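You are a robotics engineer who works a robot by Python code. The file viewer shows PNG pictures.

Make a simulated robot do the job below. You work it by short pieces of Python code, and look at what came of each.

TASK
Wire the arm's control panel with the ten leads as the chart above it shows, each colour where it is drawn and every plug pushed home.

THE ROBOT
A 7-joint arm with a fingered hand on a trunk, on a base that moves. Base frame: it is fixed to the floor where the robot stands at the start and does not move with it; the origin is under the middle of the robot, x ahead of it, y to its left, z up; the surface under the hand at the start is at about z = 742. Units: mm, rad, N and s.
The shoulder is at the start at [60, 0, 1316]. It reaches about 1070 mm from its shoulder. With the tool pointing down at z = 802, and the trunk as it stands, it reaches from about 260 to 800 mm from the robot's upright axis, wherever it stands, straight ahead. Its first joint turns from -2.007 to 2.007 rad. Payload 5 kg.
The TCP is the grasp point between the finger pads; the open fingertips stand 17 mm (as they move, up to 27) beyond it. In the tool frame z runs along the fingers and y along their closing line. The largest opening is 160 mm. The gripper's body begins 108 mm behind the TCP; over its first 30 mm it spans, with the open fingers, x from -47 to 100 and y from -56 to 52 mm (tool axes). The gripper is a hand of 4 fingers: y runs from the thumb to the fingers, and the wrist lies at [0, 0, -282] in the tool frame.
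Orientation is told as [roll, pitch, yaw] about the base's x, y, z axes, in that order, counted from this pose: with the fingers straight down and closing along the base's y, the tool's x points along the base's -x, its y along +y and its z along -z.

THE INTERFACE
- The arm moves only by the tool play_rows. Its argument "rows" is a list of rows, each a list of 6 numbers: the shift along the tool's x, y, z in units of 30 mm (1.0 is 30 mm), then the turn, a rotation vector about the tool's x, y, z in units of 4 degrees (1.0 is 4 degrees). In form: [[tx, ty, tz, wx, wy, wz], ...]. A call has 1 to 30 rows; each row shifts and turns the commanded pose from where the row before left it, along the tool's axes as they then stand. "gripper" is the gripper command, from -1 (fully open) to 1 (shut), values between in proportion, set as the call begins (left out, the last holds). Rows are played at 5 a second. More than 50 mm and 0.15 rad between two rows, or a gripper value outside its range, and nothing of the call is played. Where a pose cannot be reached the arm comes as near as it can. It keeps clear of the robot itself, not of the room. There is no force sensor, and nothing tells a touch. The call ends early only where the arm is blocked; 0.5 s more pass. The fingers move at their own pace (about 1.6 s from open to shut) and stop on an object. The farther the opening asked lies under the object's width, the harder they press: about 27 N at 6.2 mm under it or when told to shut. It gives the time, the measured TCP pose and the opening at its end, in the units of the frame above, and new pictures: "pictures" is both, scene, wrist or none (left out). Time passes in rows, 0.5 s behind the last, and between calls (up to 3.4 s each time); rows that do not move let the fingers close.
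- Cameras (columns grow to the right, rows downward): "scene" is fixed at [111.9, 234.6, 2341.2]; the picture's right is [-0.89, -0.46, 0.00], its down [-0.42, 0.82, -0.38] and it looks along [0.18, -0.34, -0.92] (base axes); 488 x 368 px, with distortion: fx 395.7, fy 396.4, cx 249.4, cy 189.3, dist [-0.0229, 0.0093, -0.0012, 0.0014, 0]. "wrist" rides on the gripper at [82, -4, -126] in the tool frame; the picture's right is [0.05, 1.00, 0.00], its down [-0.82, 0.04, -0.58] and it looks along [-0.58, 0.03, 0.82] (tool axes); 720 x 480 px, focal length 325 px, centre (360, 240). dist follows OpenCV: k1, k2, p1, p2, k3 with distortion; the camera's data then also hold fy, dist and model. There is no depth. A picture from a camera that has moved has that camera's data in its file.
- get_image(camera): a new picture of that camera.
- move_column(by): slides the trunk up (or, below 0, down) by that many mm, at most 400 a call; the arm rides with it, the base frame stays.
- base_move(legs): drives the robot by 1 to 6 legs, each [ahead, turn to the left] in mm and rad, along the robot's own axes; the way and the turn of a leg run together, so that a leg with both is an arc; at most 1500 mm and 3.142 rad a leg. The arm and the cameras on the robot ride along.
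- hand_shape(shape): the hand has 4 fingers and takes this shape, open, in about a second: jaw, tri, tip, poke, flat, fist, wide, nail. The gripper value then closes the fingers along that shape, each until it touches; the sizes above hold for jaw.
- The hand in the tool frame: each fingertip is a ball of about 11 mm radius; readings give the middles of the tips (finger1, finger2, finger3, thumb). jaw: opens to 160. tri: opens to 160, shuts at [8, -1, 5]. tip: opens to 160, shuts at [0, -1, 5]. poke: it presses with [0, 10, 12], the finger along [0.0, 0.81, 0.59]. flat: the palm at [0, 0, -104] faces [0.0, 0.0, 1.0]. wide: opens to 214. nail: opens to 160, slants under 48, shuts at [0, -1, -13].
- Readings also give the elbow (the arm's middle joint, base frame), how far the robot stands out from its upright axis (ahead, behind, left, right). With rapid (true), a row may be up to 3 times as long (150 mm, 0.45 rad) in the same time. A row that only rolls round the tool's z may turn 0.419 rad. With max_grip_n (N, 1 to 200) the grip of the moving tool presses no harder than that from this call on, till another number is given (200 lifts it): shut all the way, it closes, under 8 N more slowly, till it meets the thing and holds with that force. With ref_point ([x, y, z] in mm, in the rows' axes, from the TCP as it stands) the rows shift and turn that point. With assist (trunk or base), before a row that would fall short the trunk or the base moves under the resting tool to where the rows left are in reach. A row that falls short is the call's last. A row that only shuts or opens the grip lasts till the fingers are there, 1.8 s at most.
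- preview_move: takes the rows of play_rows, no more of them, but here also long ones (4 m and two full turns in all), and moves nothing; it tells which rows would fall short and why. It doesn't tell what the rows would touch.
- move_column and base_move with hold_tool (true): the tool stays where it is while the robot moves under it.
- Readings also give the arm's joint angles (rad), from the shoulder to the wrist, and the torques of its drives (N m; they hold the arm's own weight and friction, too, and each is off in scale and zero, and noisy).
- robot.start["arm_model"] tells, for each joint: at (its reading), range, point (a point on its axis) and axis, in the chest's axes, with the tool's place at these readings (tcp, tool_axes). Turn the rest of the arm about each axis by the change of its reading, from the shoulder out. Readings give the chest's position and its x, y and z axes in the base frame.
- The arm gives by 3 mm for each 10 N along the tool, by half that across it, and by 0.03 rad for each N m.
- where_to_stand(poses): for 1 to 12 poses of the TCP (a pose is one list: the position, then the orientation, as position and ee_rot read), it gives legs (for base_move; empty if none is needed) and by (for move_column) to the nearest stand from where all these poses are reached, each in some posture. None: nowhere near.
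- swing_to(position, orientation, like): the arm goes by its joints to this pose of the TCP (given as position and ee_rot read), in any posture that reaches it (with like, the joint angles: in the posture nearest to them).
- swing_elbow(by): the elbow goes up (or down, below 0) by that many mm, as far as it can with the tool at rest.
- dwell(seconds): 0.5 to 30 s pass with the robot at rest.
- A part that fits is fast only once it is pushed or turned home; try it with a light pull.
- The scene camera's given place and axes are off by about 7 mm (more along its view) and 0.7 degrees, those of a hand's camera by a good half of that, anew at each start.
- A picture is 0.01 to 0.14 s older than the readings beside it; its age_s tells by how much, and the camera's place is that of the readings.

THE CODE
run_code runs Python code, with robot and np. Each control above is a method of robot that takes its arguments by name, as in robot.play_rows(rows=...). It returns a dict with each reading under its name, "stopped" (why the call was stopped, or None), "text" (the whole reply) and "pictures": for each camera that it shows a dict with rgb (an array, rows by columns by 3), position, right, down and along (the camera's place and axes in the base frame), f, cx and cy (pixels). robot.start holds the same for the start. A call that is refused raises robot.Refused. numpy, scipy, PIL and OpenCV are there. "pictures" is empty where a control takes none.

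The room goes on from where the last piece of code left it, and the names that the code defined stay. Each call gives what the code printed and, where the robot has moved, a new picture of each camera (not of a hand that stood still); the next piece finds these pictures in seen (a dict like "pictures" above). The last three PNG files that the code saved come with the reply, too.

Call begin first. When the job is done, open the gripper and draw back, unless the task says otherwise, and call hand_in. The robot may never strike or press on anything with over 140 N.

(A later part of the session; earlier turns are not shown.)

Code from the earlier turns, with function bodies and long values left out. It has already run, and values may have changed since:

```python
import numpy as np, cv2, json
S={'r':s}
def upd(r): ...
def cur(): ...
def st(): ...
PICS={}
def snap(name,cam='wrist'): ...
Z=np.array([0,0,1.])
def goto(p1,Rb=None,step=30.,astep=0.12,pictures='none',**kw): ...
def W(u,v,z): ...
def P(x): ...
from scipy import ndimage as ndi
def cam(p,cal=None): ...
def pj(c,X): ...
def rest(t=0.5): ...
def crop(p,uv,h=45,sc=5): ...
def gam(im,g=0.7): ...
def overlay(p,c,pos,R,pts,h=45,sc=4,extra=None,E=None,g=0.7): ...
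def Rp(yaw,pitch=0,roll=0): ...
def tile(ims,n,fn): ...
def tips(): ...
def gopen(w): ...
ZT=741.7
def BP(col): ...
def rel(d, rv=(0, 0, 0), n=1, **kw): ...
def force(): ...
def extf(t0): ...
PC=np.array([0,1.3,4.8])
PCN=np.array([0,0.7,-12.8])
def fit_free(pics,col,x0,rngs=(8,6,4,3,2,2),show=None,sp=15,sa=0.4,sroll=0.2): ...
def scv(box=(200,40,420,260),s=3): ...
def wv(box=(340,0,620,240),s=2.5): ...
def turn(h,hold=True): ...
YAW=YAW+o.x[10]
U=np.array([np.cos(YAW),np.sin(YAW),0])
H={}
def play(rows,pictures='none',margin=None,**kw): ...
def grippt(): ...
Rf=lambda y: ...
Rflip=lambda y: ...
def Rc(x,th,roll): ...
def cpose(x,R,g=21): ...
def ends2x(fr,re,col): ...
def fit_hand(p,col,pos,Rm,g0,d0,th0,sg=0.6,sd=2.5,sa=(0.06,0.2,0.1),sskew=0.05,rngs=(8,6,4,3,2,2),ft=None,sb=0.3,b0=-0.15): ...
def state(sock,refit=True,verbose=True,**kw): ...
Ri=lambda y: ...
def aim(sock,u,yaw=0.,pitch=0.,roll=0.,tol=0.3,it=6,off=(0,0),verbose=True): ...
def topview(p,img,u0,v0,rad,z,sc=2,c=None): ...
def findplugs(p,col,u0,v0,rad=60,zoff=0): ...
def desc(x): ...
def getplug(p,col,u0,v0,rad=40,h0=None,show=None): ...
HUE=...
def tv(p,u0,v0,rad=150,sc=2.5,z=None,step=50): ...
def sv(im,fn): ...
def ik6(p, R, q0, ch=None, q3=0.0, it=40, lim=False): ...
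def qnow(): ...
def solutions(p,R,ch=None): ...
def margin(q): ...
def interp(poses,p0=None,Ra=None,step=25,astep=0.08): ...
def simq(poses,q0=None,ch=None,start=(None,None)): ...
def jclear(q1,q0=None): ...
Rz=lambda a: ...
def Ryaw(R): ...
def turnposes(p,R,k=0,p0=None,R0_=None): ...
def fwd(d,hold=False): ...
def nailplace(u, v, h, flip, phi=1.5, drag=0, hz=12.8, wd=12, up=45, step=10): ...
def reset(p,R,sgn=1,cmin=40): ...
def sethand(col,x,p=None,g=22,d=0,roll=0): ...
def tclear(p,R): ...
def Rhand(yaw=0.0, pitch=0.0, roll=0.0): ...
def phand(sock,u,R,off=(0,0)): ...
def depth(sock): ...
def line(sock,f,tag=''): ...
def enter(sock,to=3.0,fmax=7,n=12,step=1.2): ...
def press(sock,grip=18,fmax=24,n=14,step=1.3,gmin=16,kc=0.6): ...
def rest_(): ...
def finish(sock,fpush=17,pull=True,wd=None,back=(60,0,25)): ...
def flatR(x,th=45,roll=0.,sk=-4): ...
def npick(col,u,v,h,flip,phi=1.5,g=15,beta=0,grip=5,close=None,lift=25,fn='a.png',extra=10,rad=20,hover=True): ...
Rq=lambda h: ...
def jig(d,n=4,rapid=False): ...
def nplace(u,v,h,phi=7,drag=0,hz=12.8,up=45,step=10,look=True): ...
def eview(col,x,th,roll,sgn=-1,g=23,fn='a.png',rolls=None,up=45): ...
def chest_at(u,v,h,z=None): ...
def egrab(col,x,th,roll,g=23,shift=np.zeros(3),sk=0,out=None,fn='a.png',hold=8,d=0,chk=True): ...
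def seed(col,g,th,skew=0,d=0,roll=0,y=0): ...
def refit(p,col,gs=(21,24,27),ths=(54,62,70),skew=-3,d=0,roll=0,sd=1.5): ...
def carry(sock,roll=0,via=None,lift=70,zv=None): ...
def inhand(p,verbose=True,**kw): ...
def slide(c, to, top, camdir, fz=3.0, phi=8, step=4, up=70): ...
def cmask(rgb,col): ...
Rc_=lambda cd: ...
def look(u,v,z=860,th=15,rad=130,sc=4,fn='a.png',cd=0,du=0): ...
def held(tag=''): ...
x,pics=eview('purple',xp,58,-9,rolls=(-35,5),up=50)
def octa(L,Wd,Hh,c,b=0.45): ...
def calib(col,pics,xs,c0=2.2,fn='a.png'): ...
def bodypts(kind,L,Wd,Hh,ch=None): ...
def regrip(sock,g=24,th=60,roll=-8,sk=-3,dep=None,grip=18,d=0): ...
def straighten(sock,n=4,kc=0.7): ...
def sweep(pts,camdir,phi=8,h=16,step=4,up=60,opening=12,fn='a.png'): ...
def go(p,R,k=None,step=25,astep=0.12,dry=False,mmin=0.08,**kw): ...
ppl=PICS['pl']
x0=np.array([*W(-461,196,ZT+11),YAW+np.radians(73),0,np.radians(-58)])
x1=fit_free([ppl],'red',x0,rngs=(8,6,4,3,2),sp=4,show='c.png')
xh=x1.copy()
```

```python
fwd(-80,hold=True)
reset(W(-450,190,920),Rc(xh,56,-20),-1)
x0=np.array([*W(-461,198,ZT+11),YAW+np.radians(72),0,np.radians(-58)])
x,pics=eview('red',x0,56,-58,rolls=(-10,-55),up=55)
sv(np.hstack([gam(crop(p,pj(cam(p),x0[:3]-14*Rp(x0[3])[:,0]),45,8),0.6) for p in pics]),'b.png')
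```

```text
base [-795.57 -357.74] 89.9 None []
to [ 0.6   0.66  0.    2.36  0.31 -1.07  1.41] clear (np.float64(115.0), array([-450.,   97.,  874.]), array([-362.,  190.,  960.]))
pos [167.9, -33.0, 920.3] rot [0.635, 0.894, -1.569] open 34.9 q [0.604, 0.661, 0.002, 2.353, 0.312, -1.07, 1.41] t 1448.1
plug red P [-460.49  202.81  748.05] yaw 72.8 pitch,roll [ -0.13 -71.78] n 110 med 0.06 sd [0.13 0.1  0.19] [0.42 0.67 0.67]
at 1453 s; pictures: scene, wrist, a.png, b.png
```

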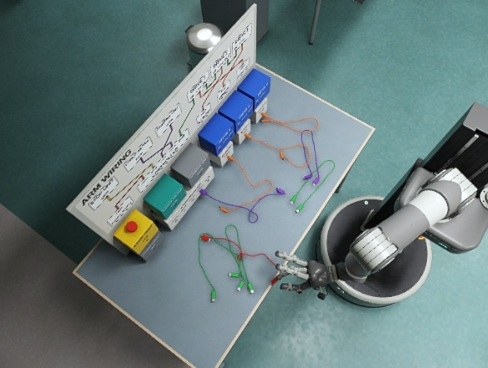

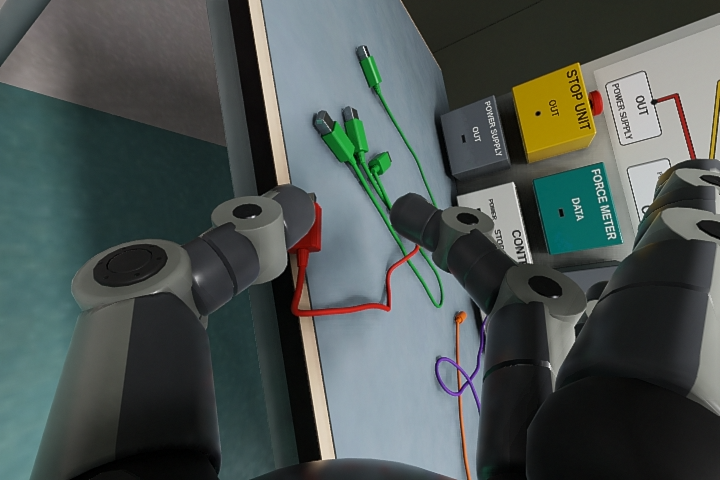

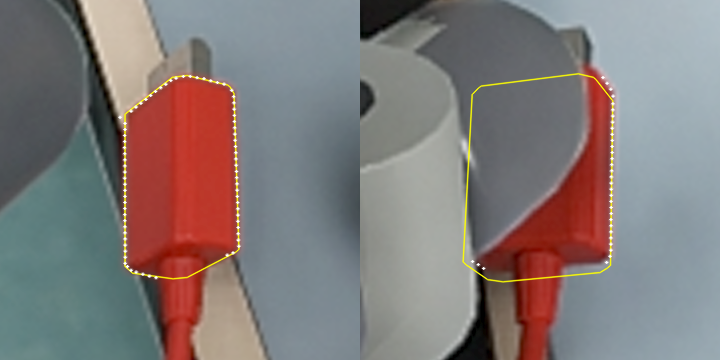

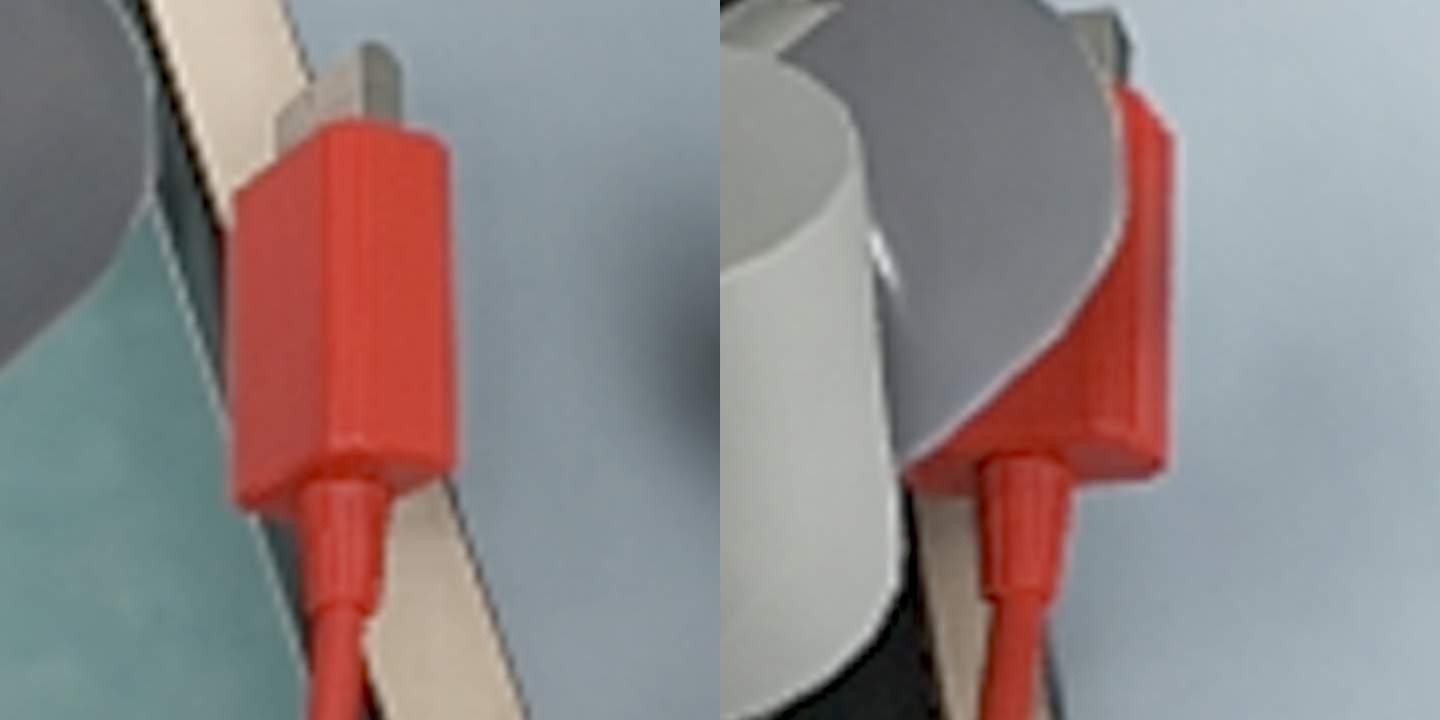

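```python
xs=x.copy(); xs[2]=ZT+10; xs[4:]=0
R=Rc(xs,56,-55); goto(cpose(xs,R,22)+Rp(xs[3],0,np.radians(-55))[:,2]*34+Z*3,R,10); rest(); pv2=snap('v2')
x=fit_free([pics[0],pv2],'red',np.r_[xs[:5],np.radians(-70)],rngs=(8,6,4,3,2,2),show='a.png')
sv(tv(pics[0],-460,185,50,6,z=ZT,step=10),'b.png')
```

```text
plug red P [-461.15  202.48  750.42] yaw 72.9 pitch,roll [ -0.31 -72.57] n 171 med 0.2 sd [0.13 0.08 0.14] [0.43 0.54 0.62]
at 1455 s; pictures: scene, wrist, a.png, b.png
```

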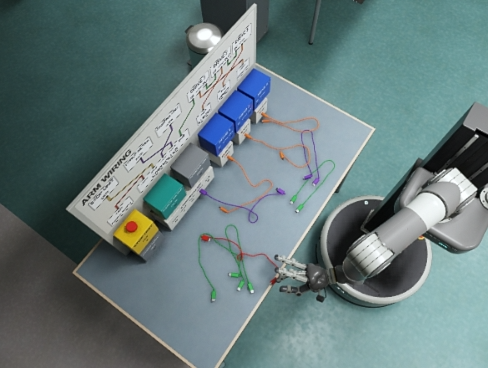

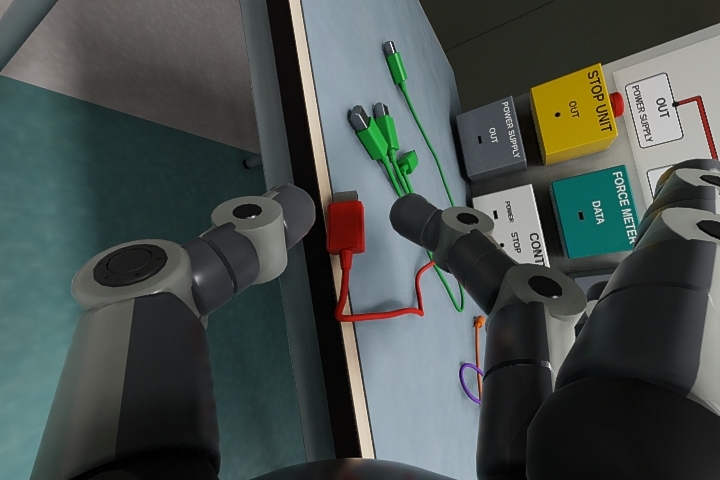

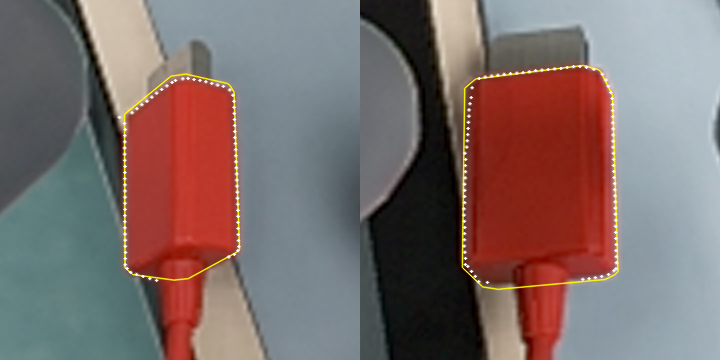

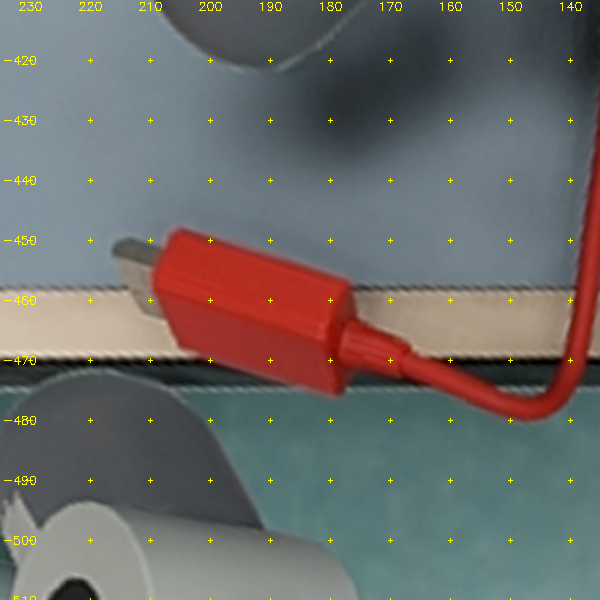

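```python
play([[0]*6],gripper=gopen(31))
egrab('red',x,56,-56,g=22.5,shift=-U*2.5+Z*0.5,sk=2,d=1.5,out=-U*2)
print(np.degrees(np.arcsin((cur()[1]@H['hR'])[2,1])))
```

```text
table clearance [64. 85. 45. 78. 92. 64. 67. 51. 24. 56.]
tips [129.7  28.4 101.3 -17.8] [0.2 0.1 0.4]
17.9 [[29.1, 111.0, -3.8], [-0.5, 20.9, 7.1], [-29.7, 109.7, -4.2], [-0.4, -22.2, 4.1]] [-1.9 -1.1  3.2]
17.5 [[30.0, 94.9, 3.9], [-0.4, 19.6, 6.0], [-30.1, 96.4, 4.2], [0.0, -19.4, 3.3]]
   in hand: g 21.8 d 2.7 th 58.8 skew -1.2 y -0.2 [151, 87, -0.15, 0.18]
-74.31206079563006
at 1470 s; pictures: scene, wrist, a.png
```

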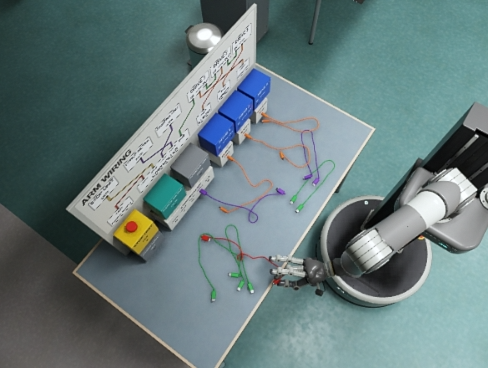

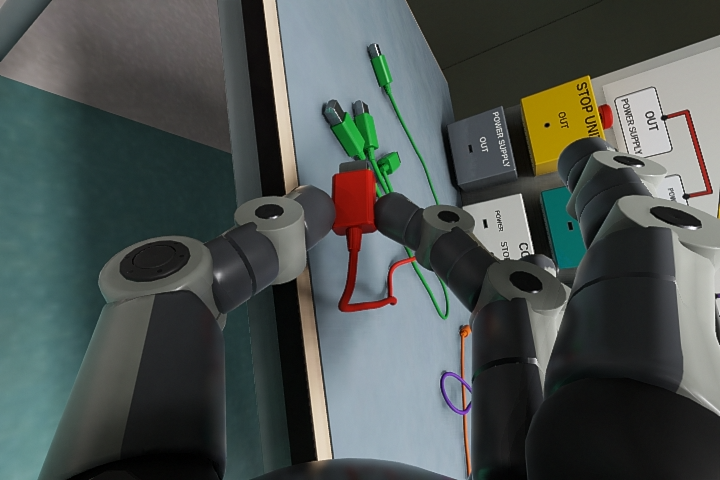

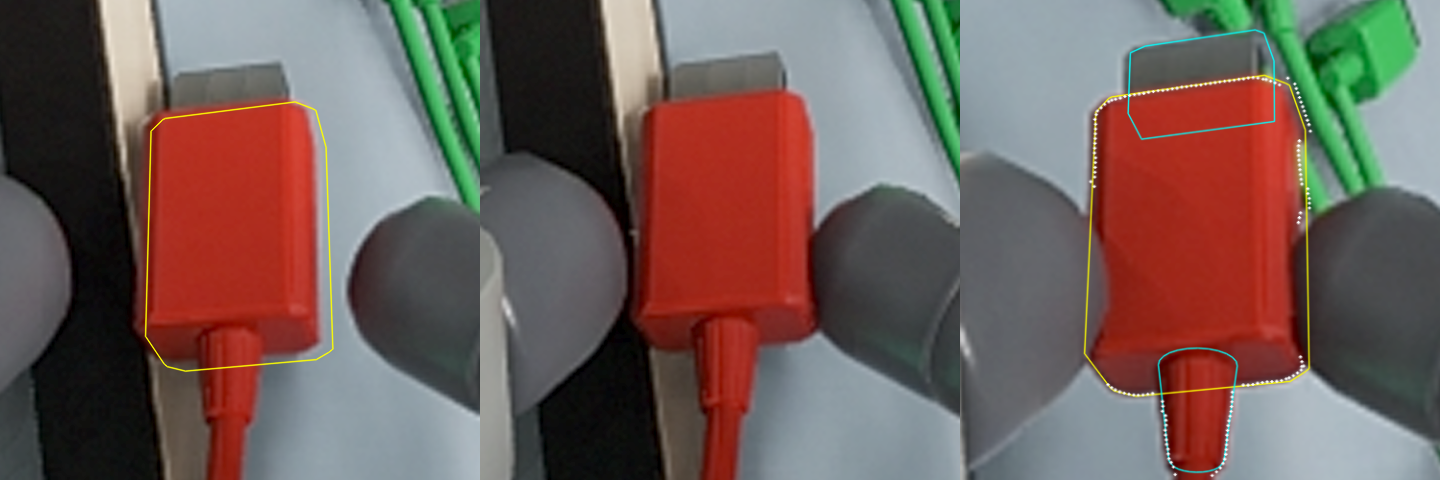

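```python
def pinchpose(u,v,h,R): return W(u,v,ZT+h)-R@PC
def Rh(yaw,th,roll): return Rc(np.array([0,0,0,YAW+np.radians(yaw),0,0]),th,roll)
R=Rh(95,56,-30); go(pinchpose(-460,230,70,R),R,step=12)
fwd(200,hold=True)
R=Rh(118,56,-10); go(pinchpose(-462,390,55,R),R,step=12); goto(pinchpose(-463,400,24,R),R,8); rest(); p=snap('h0'); im=inhand(p); st()
print('roll',np.degrees(np.arcsin((cur()[1]@H['hR'])[2,1])))
sv(tv(p,-450,395,70,5,z=ZT,step=10),'a.png'); sv(im,'b.png')
```

```text
base [-793.39 -160.45] 89.9 None []
   in hand: g 21.4 d 3.2 th 57.2 skew -4.2 y -1.2 [159, 72, -0.32, 0.32]
pos [181.3, 173.4, 768.3] rot [0.356, 0.955, -0.971] open 17.3 q [0.665, 1.178, -0.349, 1.803, -0.805, -1.45, 2.072] t 1480.9
roll -23.452534741706796
at 1481 s; pictures: scene, wrist, a.png, b.png
```

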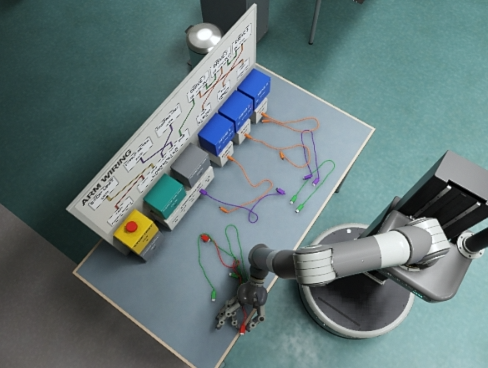

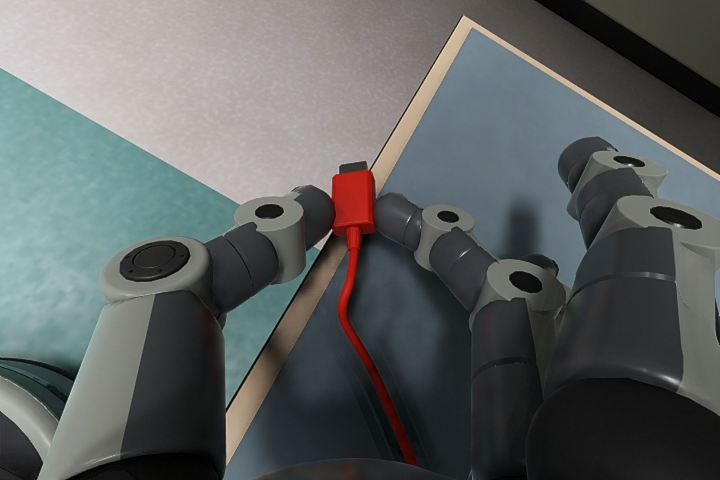

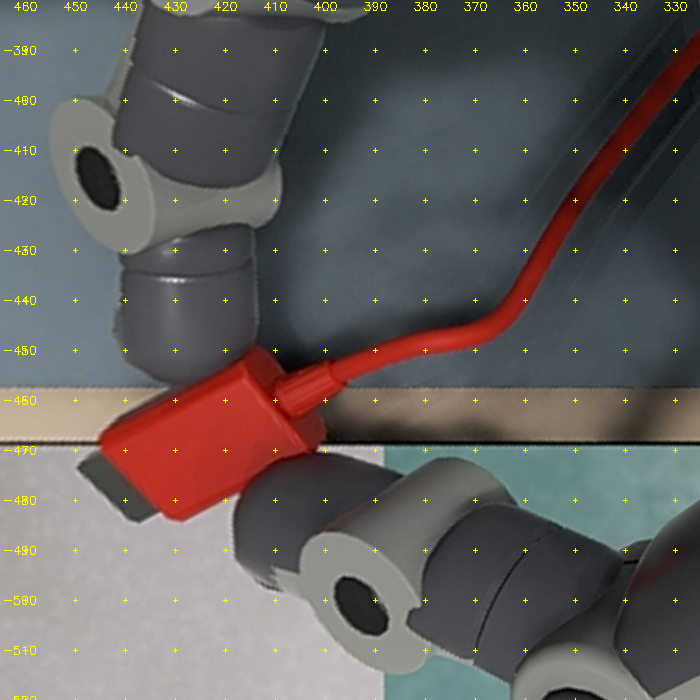

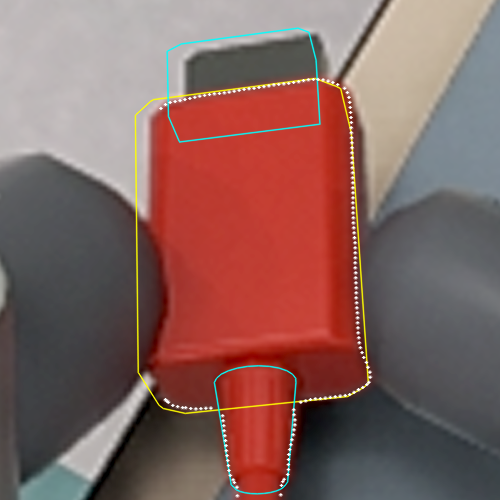

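```python
play([[0]*6]*2,gripper=1,max_grip_n=3)
R=Rh(106,56,-11); goto(pinchpose(-461.5,402,16,R),R,4); t0=force()[1]; goto(pinchpose(-461.5,402,11.5,R),R,2); print((tips()[:,2]-ZT).round(1),extf(t0).round(1))
ims=[gam(crop(snap('e3'),(355,205),60,4))]
play([[0]*6],gripper=gopen(22)); ims.append(gam(crop(snap('e3'),(355,205),60,4)))
play([[0]*6],gripper=gopen(27)); rest(); p=snap('e3'); ims.append(gam(crop(p,(355,205),60,4))); tile(ims,3,'a.png')
x0=np.array([*W(-461.5-22*0.276,402+22*.96,ZT+6),YAW+np.radians(106),0,np.radians(-10)])
x=fit_free([p],'red',x0,rngs=(6,4,3,2,2),sp=2,show='b.png')
```

```text
[64.7 14.8 17.1  6.3] [ 0.9  1.4 -1.7]
plug red P [-458.76  429.84  728.14] yaw 89.9 pitch,roll [-1.27 -7.88] n 64 med 0.08 sd [0.27 0.41 1.44] [0.67 4.6  2.59]
at 1486 s; pictures: scene, wrist, a.png, b.png
```

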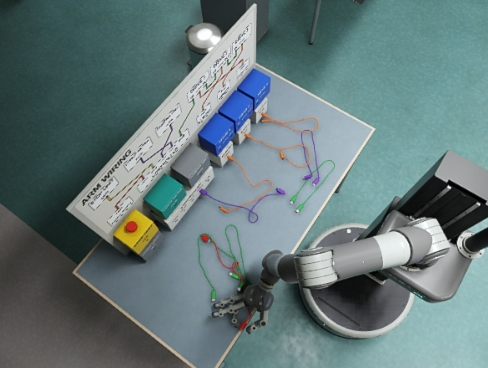

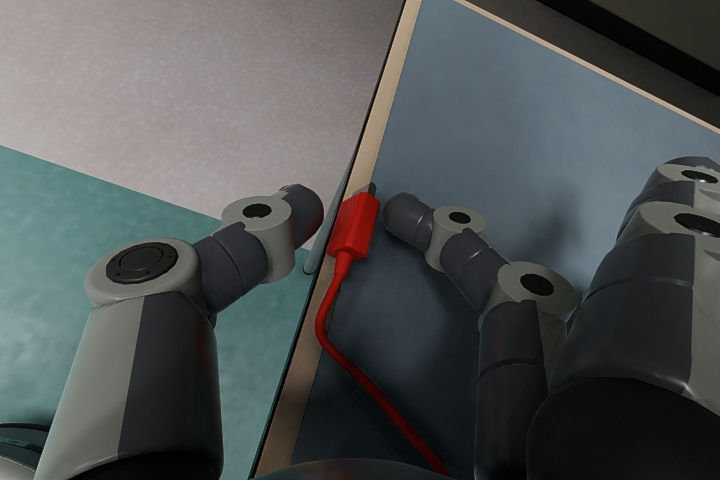

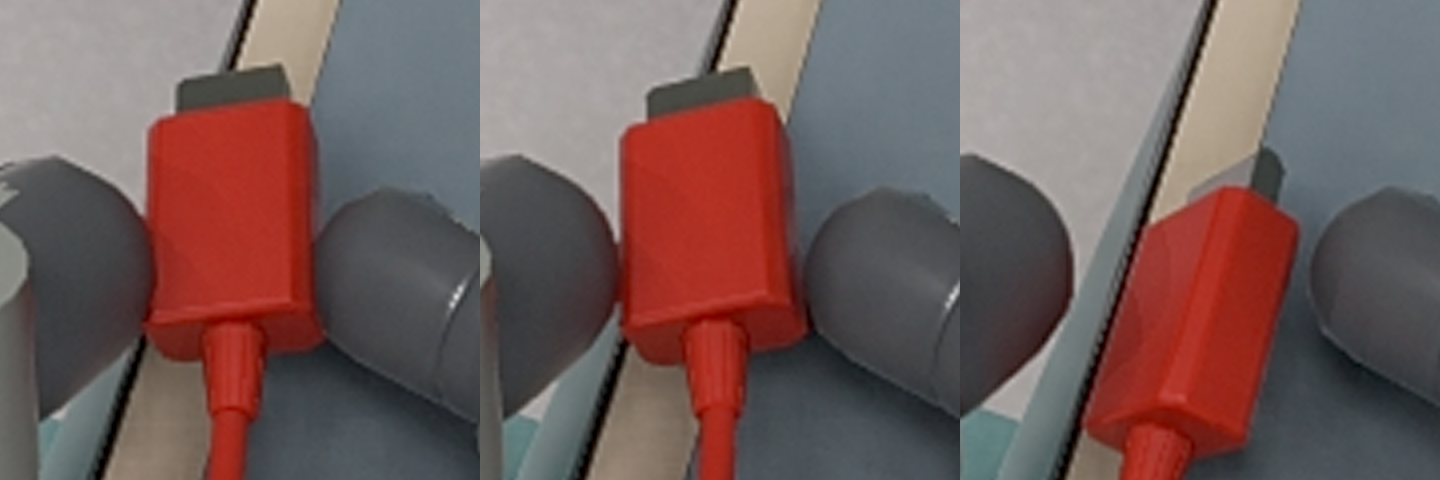

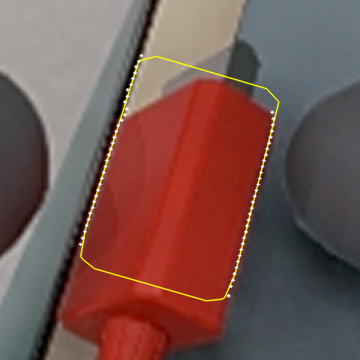

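```python
p=snap('a'); sv(cv2.resize(p['rgb'],None,fx=2,fy=2,interpolation=cv2.INTER_CUBIC),'a.png'); sv(scv((100,0,488,368),3),'b.png'); st(); print([P(t).round(1) for t in tips()], PC, PCN)
```

```text
pos [182.5, 174.2, 755.6] rot [0.408, 0.954, -1.139] open 26.1 q [0.649, 1.171, -0.288, 1.929, -0.543, -1.398, 1.932] t 1486.1
[array([-353.2,  427.4,  815.6]), array([-439.5,  408.9,  757.3]), array([-334.1,  397.1,  767.9]), array([-486.8,  395.1,  747.3])] [0.  1.3 4.8] [  0.    0.7 -12.8]
at 1486 s; pictures: a.png, b.png
```

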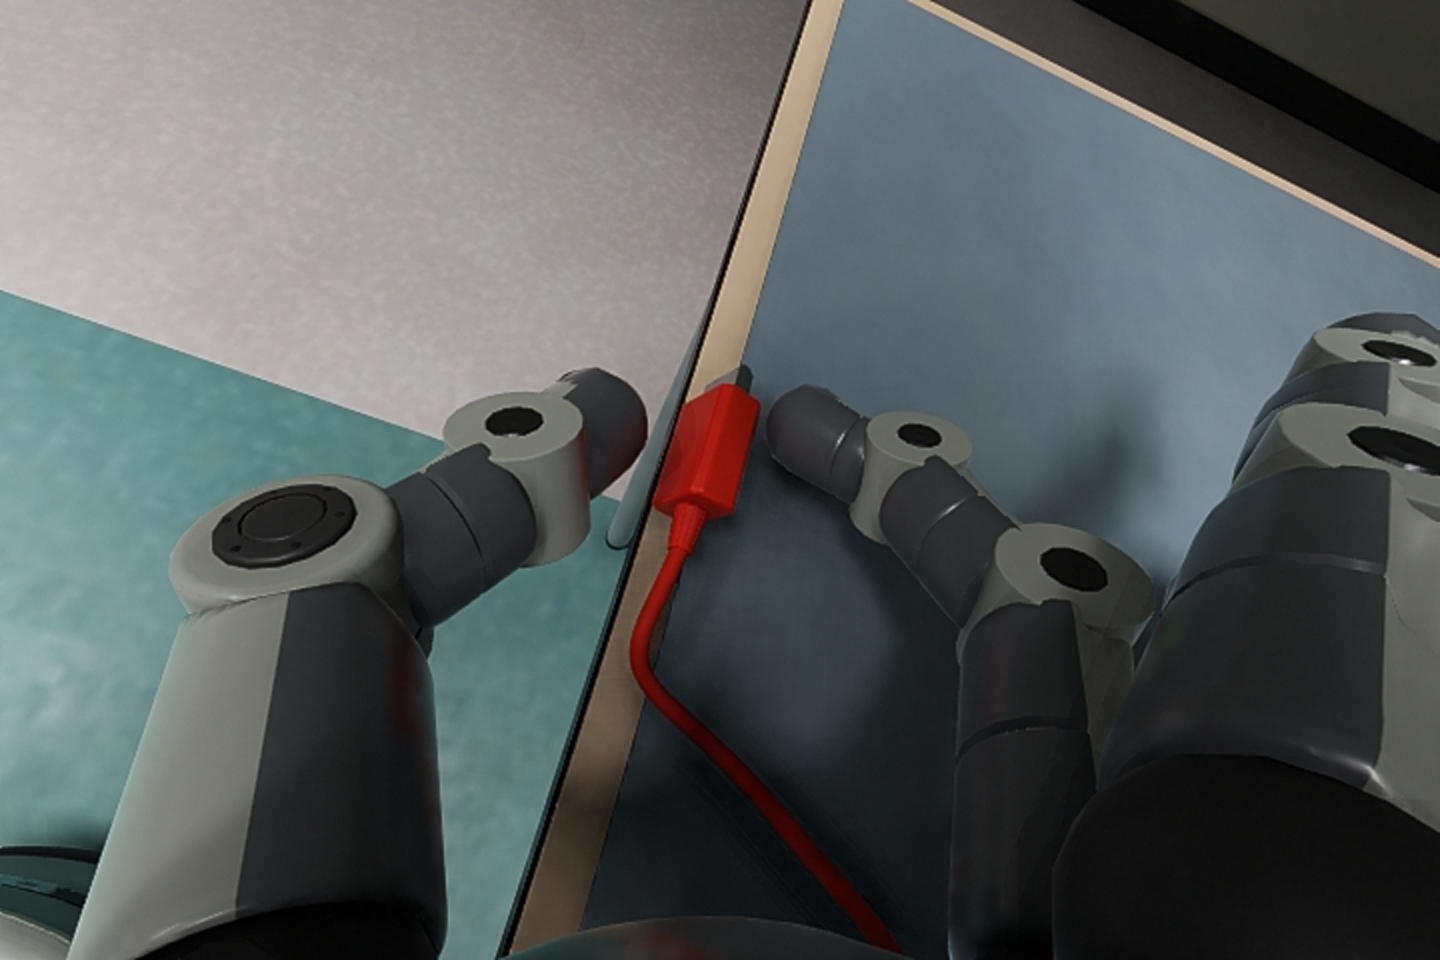

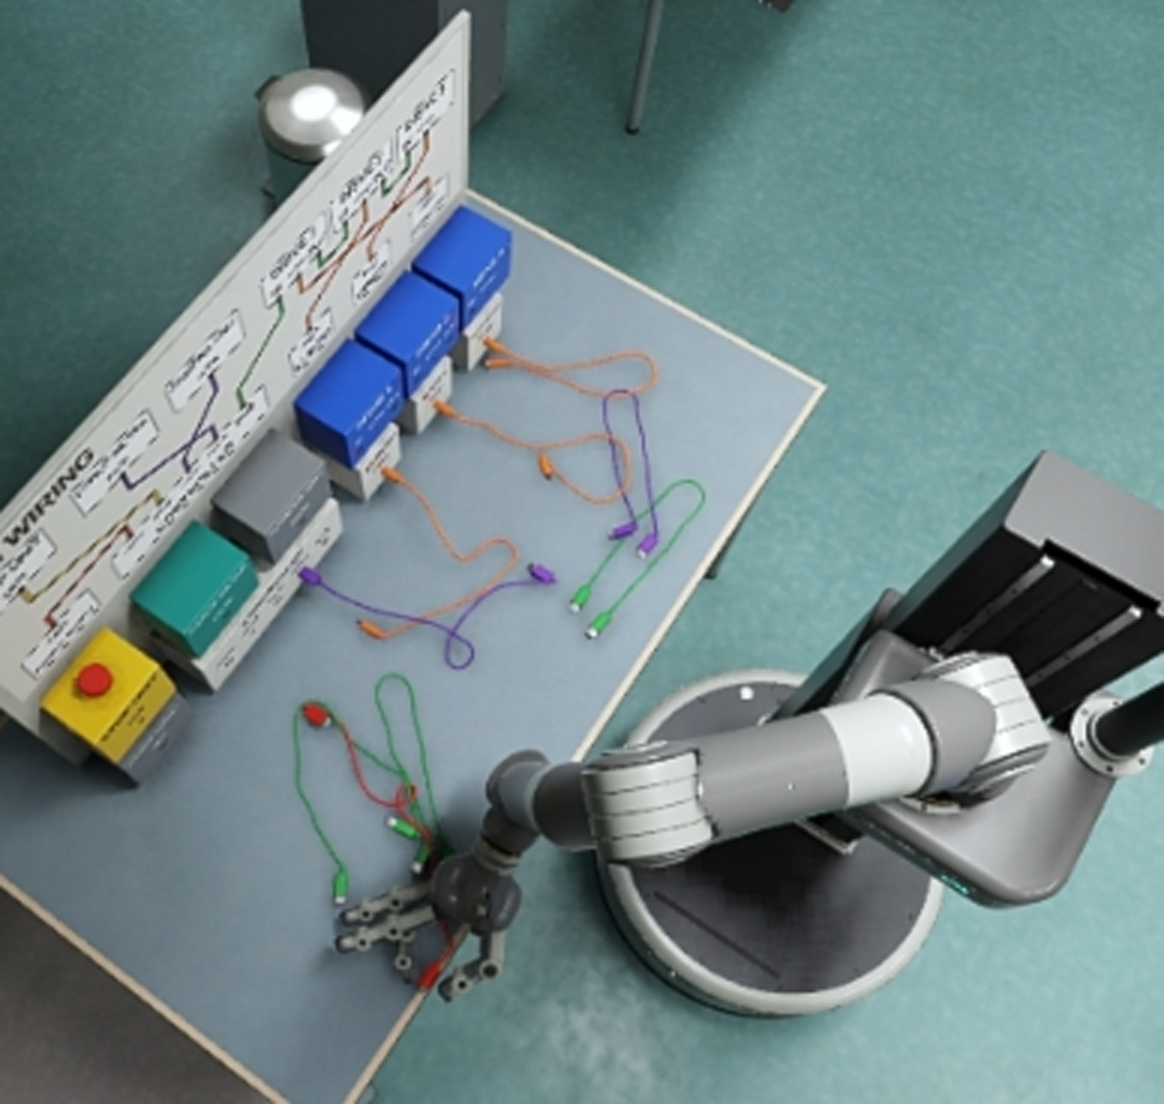

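```python
p0=snap('a0')
play([[0]*6],gripper=gopen(36)); rel(Z*30,n=3); rest(); p1=snap('a1')
x=np.array([*W(-458,418,ZT+10.5),YAW+np.radians(88),0,np.radians(-70)])
x0=x.copy(); x0[4:]=0
R=Rc(x0,58,-56); goto(cpose(x0,R,23)+Z*32-U*14,R,15); rest(); p2=snap('a2')
x=fit_free([p0,p1,p2],'red',x,rngs=(10,8,6,4,3,2,2),show='a.png')
```

```text
plug red P [-463.41  412.26  751.1 ] yaw 89.9 pitch,roll [ -0.01 -15.2 ] n 166 med 0.18 sd [0.09 0.09 0.16] [0.33 0.54 1.08]
at 1491 s; pictures: scene, wrist, a.png
```

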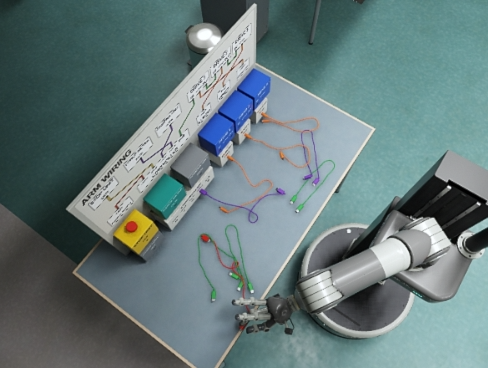

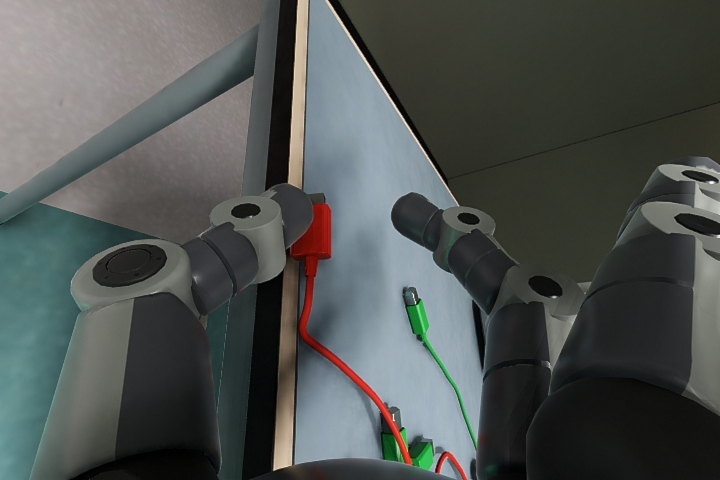

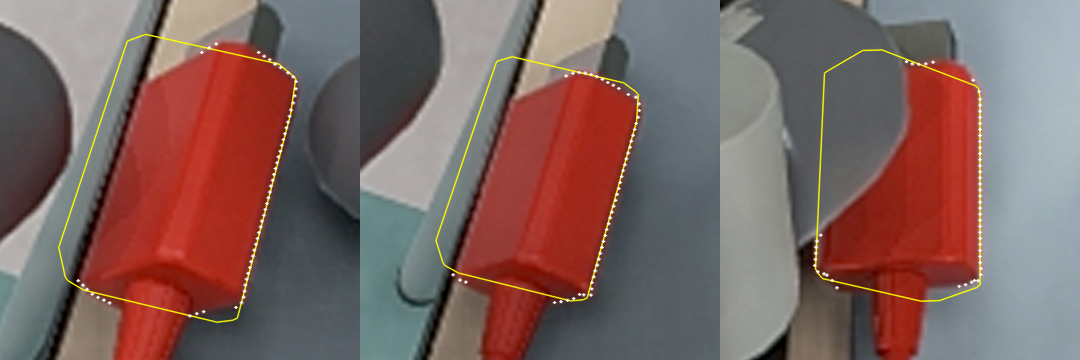

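```python
print(HUE)
HUE['red']=(1,-1.8,0.8)
for p in (p0,p1,p2): p.pop('ch_red',None)
x=np.array([*W(-460,412,ZT+10.5),YAW+np.radians(90),0,np.radians(-70)])
x=fit_free([p0,p1,p2],'red',x,rngs=(8,6,4,3,2,2),show='a.png')
```

```text
{'orange': (1.0, 0.42, 0.08), 'red': (1.0, 0.12, 0.1), 'purple': (1, 0, 1), 'green': (-0.3, 1, -0.7), 'yellow': (1.0, 0.8, 0.1)}
plug red P [-461.92  412.38  749.42] yaw 89.8 pitch,roll [ -0.44 -72.1 ] n 248 med 0.29 sd [0.07 0.09 0.13] [0.24 0.46 0.4 ]
at 1491 s; pictures: a.png
```

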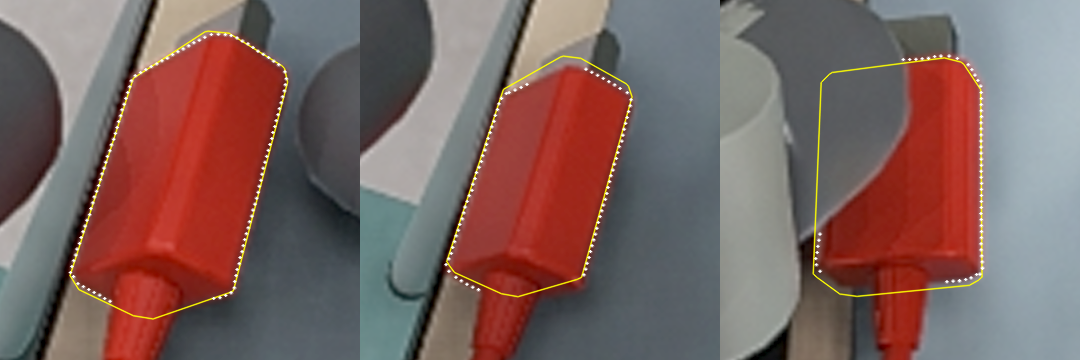

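```python
ims=[]
for p in (p0,p1,p2):
    c=cam(p); im=cv2.resize(p['rgb'][100:340,220:460],None,fx=3,fy=3,interpolation=cv2.INTER_CUBIC)
    for (u,z,colr) in ((-469,741.7,(0,255,0)),(-469,738.7,(255,255,0))):
        for v in range(330,470,10):
            q=(pj(c,W(u,v,z))-[220,100]+0.5)*3; cv2.circle(im,(int(q[0]),int(q[1])),2,colr,-1)
    ims.append(im)
tile(ims,3,'a.png')
```

```text
at 1491 s; pictures: none, as the robot has not moved
```

```python
tile(ims,3,'b.png'); import os; print(os.getcwd(),os.path.getsize('b.png'))
sv(np.hstack(ims)[::1,:1440],'c.png')
```

```text
/workdir/runs/start0 1106883
at 1491 s; pictures: c.png
```

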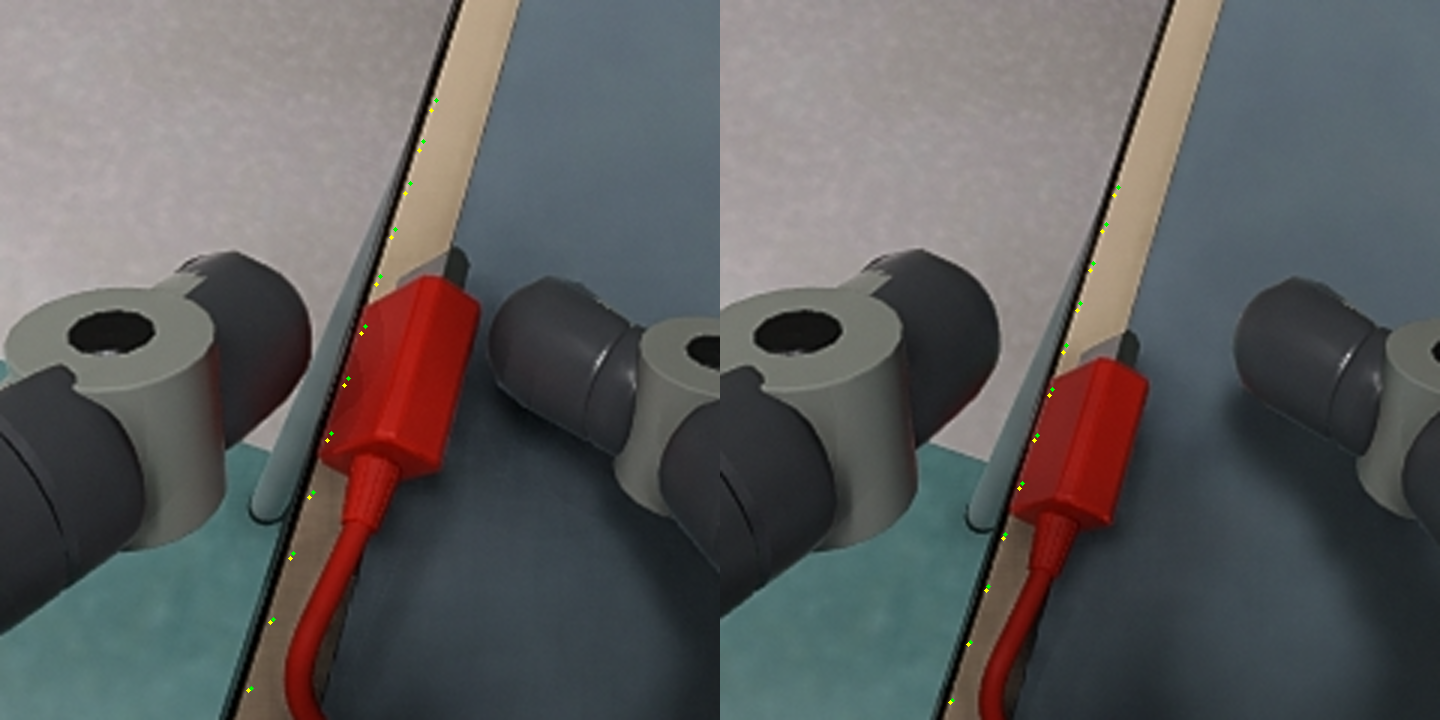

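```python
xr=x.copy(); xr[4]=0
def tipsrel(x):
    Rm=Rp(*x[3:6]); return ((tips()[[1,3]]-x[:3])@Rm).round(1), [P(t).round(1) for t in tips()[[1,3]]]
R=Rc(xr,58,-54); Rm=Rp(*xr[3:6]); pg=cpose(xr,R,22.5)+Rm[:,2]*3
play([[0]*6],gripper=gopen(32),max_grip_n=3)
goto(pg+Z*8-U*14,R,8); rest(); t0=force()[1]; print(tipsrel(xr))
goto(pg-U*4,R,4); print(tipsrel(xr),extf(t0).round(1)); i1=wv((240,110,480,290),2.5)
goto(pg,R,2); print(tipsrel(xr),extf(t0).round(1)); i2=wv((240,110,480,290),2.5)
tile([i1,i2],2,'a.png')
```

```text
(array([[-23. , -27.1,  12.7],
       [-22.4,  25.4,  29.3]]), [array([-465.8,  389.4,  779.1]), array([-497.7,  390.1,  734.3])])
(array([[-22.2, -22.3,  -1.5],
       [-21.8,  30.1,  15.4]]), [array([-453.7,  390.2,  770.2]), array([-485.9,  390.6,  725.5])]) [-1.1 -0.4  1.1]
(array([[-21.4, -23.2,  -5.7],
       [-21.1,  29.3,  11.2]]), [array([-449.5,  390.9,  769.7]), array([-481.7,  391.4,  725. ])]) [-1.6 -0.3  0.7]
at 1495 s; pictures: scene, wrist, a.png
```

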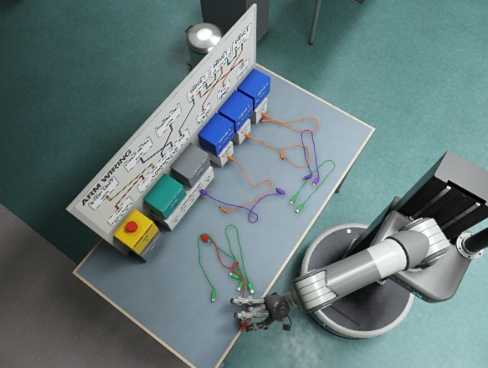

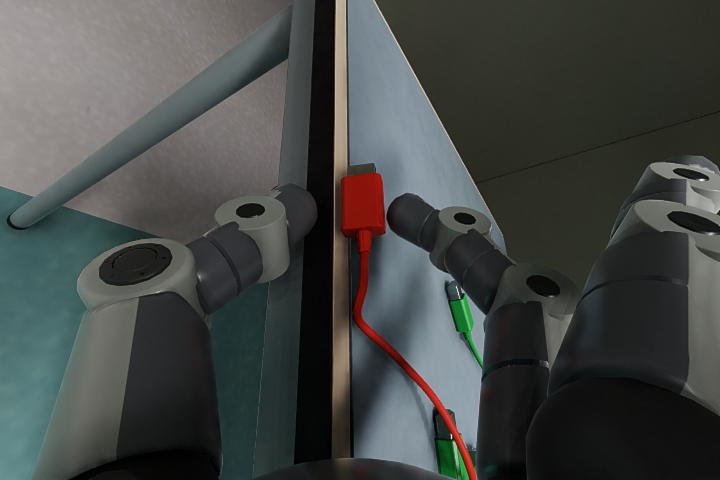

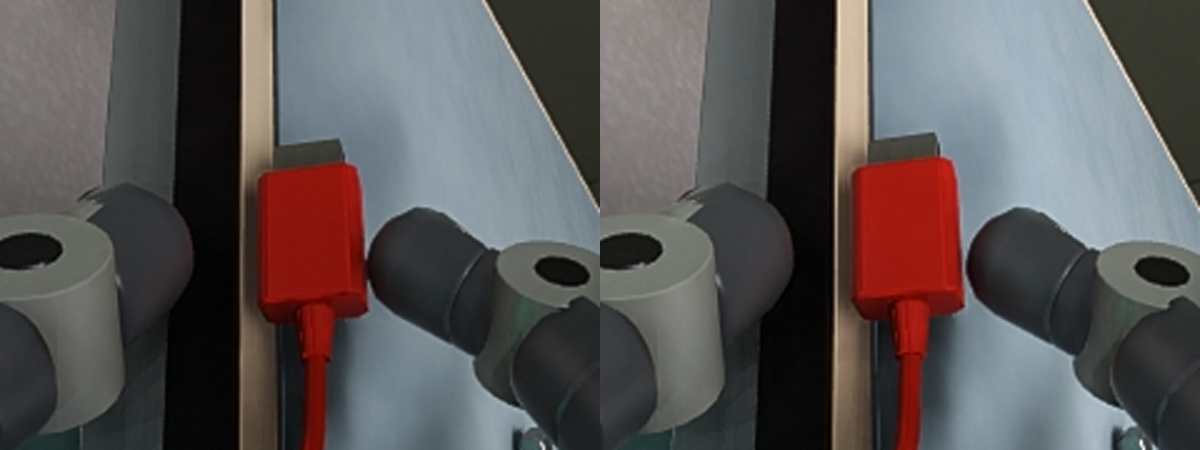

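```python
rel(Z*14-U*3,n=3); play([[0]*6],gripper=gopen(38))
R=Rc(xr,58,-32); ft=np.array(S['r']['fingertips'][1])
fp=lambda u,v,z:W(u,v,z)-R@ft
goto(fp(-441,392,770),R,8); print(tipsrel(xr)); rest(); t0=force()[1]
goto(fp(-441,392,754),R,4); print(tipsrel(xr),extf(t0).round(1)); ims=[wv((240,110,480,290),2.5)]
for u in (-447,-451):
    goto(fp(u,392,754),R,2); print(tipsrel(xr),extf(t0).round(1)); ims.append(wv((240,110,480,290),2.5))
goto(fp(-445,392,755),R,3); rest(); q0=snap('q0'); ims.append(wv((240,110,480,290),2.5))
tile(ims,2,'a.png')
x2=fit_free([q0,],'red',xr-np.r_[U*4,0,0,0],rngs=(8,6,4,3,2,2),show='b.png',sp=3)
```

```text
(array([[-21.5, -27.2, -13.8],
       [-18.4,  20.3,  24.7]]), [array([-440.5,  390.8,  771. ]), array([-491.7,  394.1,  737.7])])
(array([[-18.6,  -8.5, -17.7],
       [-15.6,  38.8,  21. ]]), [array([-442.6,  393.8,  752.1]), array([-493.9,  396.9,  718.9])]) [ 0.5  1.  -1.4]
(array([[-20.5, -11.1, -12.8],
       [-17.6,  36.3,  25.9]]), [array([-446.4,  391.8,  756. ]), array([-497.8,  394.9,  722.8])]) [ 0.7  1.5 -2.9]
(array([[-20.2,  -8.2, -10.1],
       [-17.6,  40.3,  28.5]]), [array([-449.9,  392.1,  754.1]), array([-501.5,  394.9,  719.8])]) [ 0.5 -0.8  0.3]
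plug red P [-462.65  410.45  748.24] yaw 91.3 pitch,roll [  0.68 -77.08] n 121 med 0.09 sd [0.27 0.18 0.29] [0.63 0.69 0.7 ]
at 1503 s; pictures: scene, wrist, a.png, b.png
```

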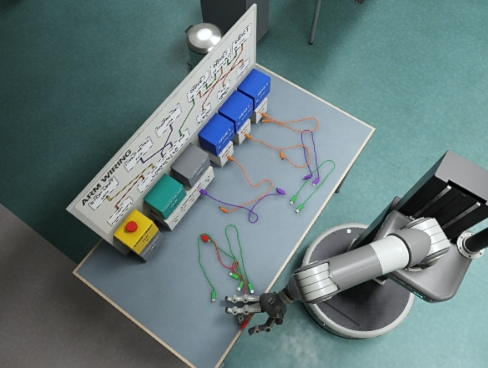

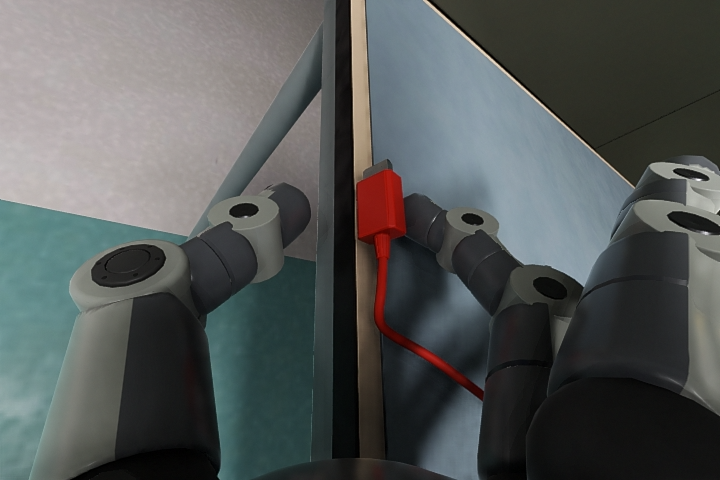

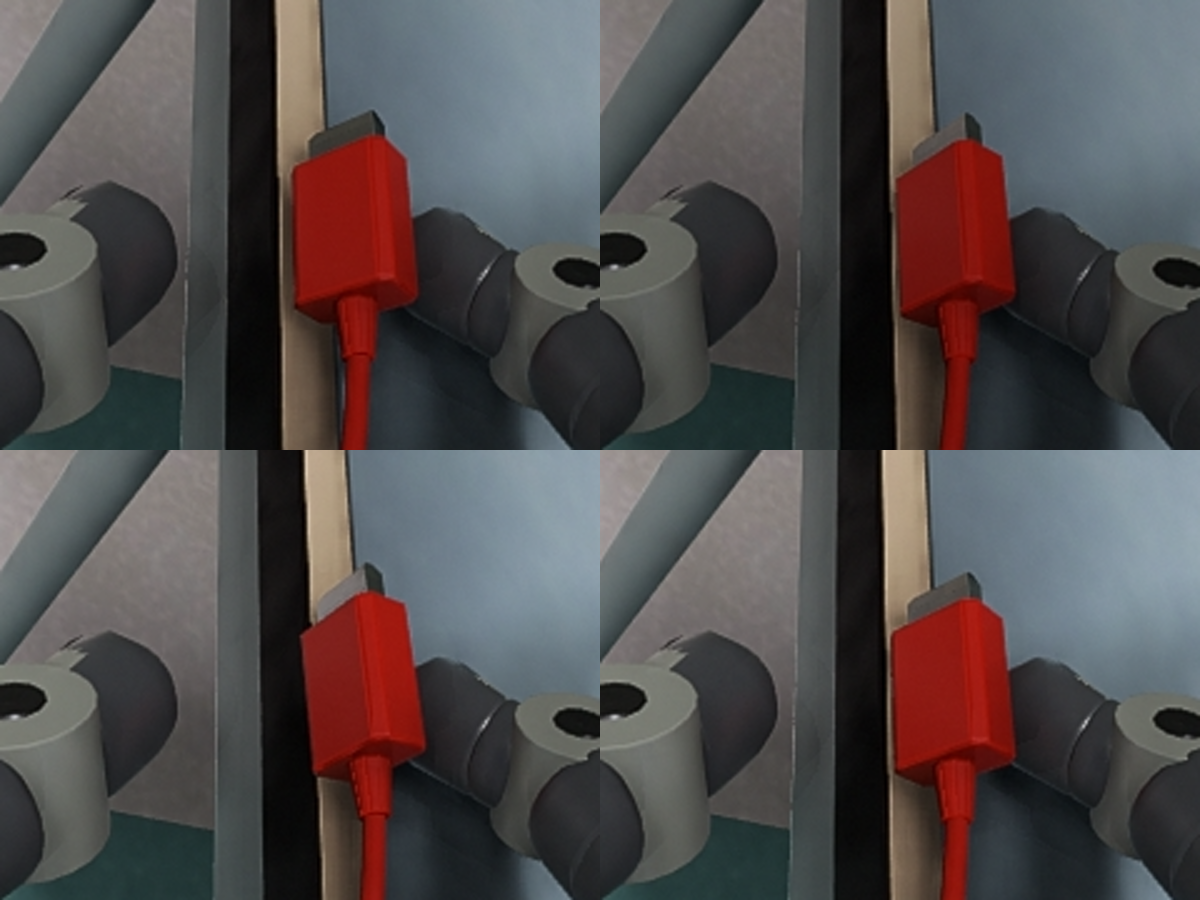

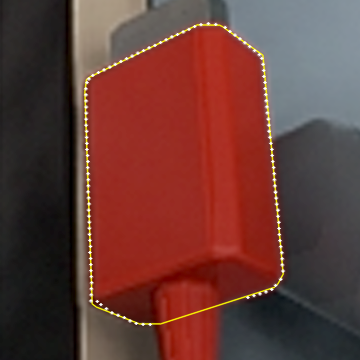

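```python
def edgeu(p,z,v0,vs=(-45,-35,-25,25,35,45),u0=-470):
    c=cam(p); g=p['rgb'].astype(np.float32); g=g[...,0]*1.5-g[...,2]*0.5; out=[]
    us=np.arange(u0-10,u0+10,.1)
    for dv in vs:
        xy=pj(c,np.array([W(u,v0+dv,z) for u in us])).astype(np.float32); pr=cv2.remap(g,xy[None,:,0],xy[None,:,1],cv2.INTER_CUBIC)[0]
        d=ndi.gaussian_filter1d(pr,4,order=1); out.append(us[d.argmax()])
    return np.round(out,1)
def lowedge(p,x):
    B=x[:3]+BP('red')@Rp(*x[3:6]).T; Q=np.array([P(b) for b in B]); z=Q[:,2].min()
    e=x[:3]+np.array([[0,10,-4],[-28,10,-4]])@Rp(*x[3:6]).T
    print('low z %.1f'%z,'inner edge u',[round(P(k)[0],1) for k in e],'table edge',edgeu(p,z,P(x[:3])[1]-14))
lowedge(q0,x2); ims=[]
for u in (-452,-455):
    goto(fp(u,389,753),R,2); rest(); q0=snap('q0'); print(P(tips()[1]).round(1))
    x2=fit_free([q0],'red',x2-np.r_[U*3,0,0,0.15],rngs=(8,6,4,3,2,2),sp=3); lowedge(q0,x2); ims.append(overlay(q0,cam(q0),x2[:3],Rp(*x2[3:6]),BP('red'),h=60))
tile(ims,2,'a.png')
```

```text
low z 737.3 inner edge u [np.float64(-461.0), np.float64(-460.4)] table edge [-468.6 -468.6 -468.7 -468.8 -468.6 -468.7]
[-451.1  389.   754.5]
plug red P [-466.53  407.56  747.29] yaw 92.7 pitch,roll [ -0.14 -89.06] n 117 med 0.1 sd [0.29 0.2  0.32] [0.62 0.66 0.62]
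low z 737.2 inner edge u [np.float64(-462.7), np.float64(-461.4)] table edge [-468.6 -468.4 -468.5 -468.5 -468.3 -468.5]
[-453.7  390.5  754.3]
plug red P [-472.08  407.79  748.11] yaw 97.1 pitch,roll [ -0.34 -90.5 ] n 119 med 0.08 sd [0.3  0.19 0.32] [0.61 0.6  0.65]
low z 738.1 inner edge u [np.float64(-468.0), np.float64(-464.6)] table edge [-469.2 -469.4 -469.3 -472.  -469.2 -469.3]
at 1506 s; pictures: scene, wrist, a.png
```

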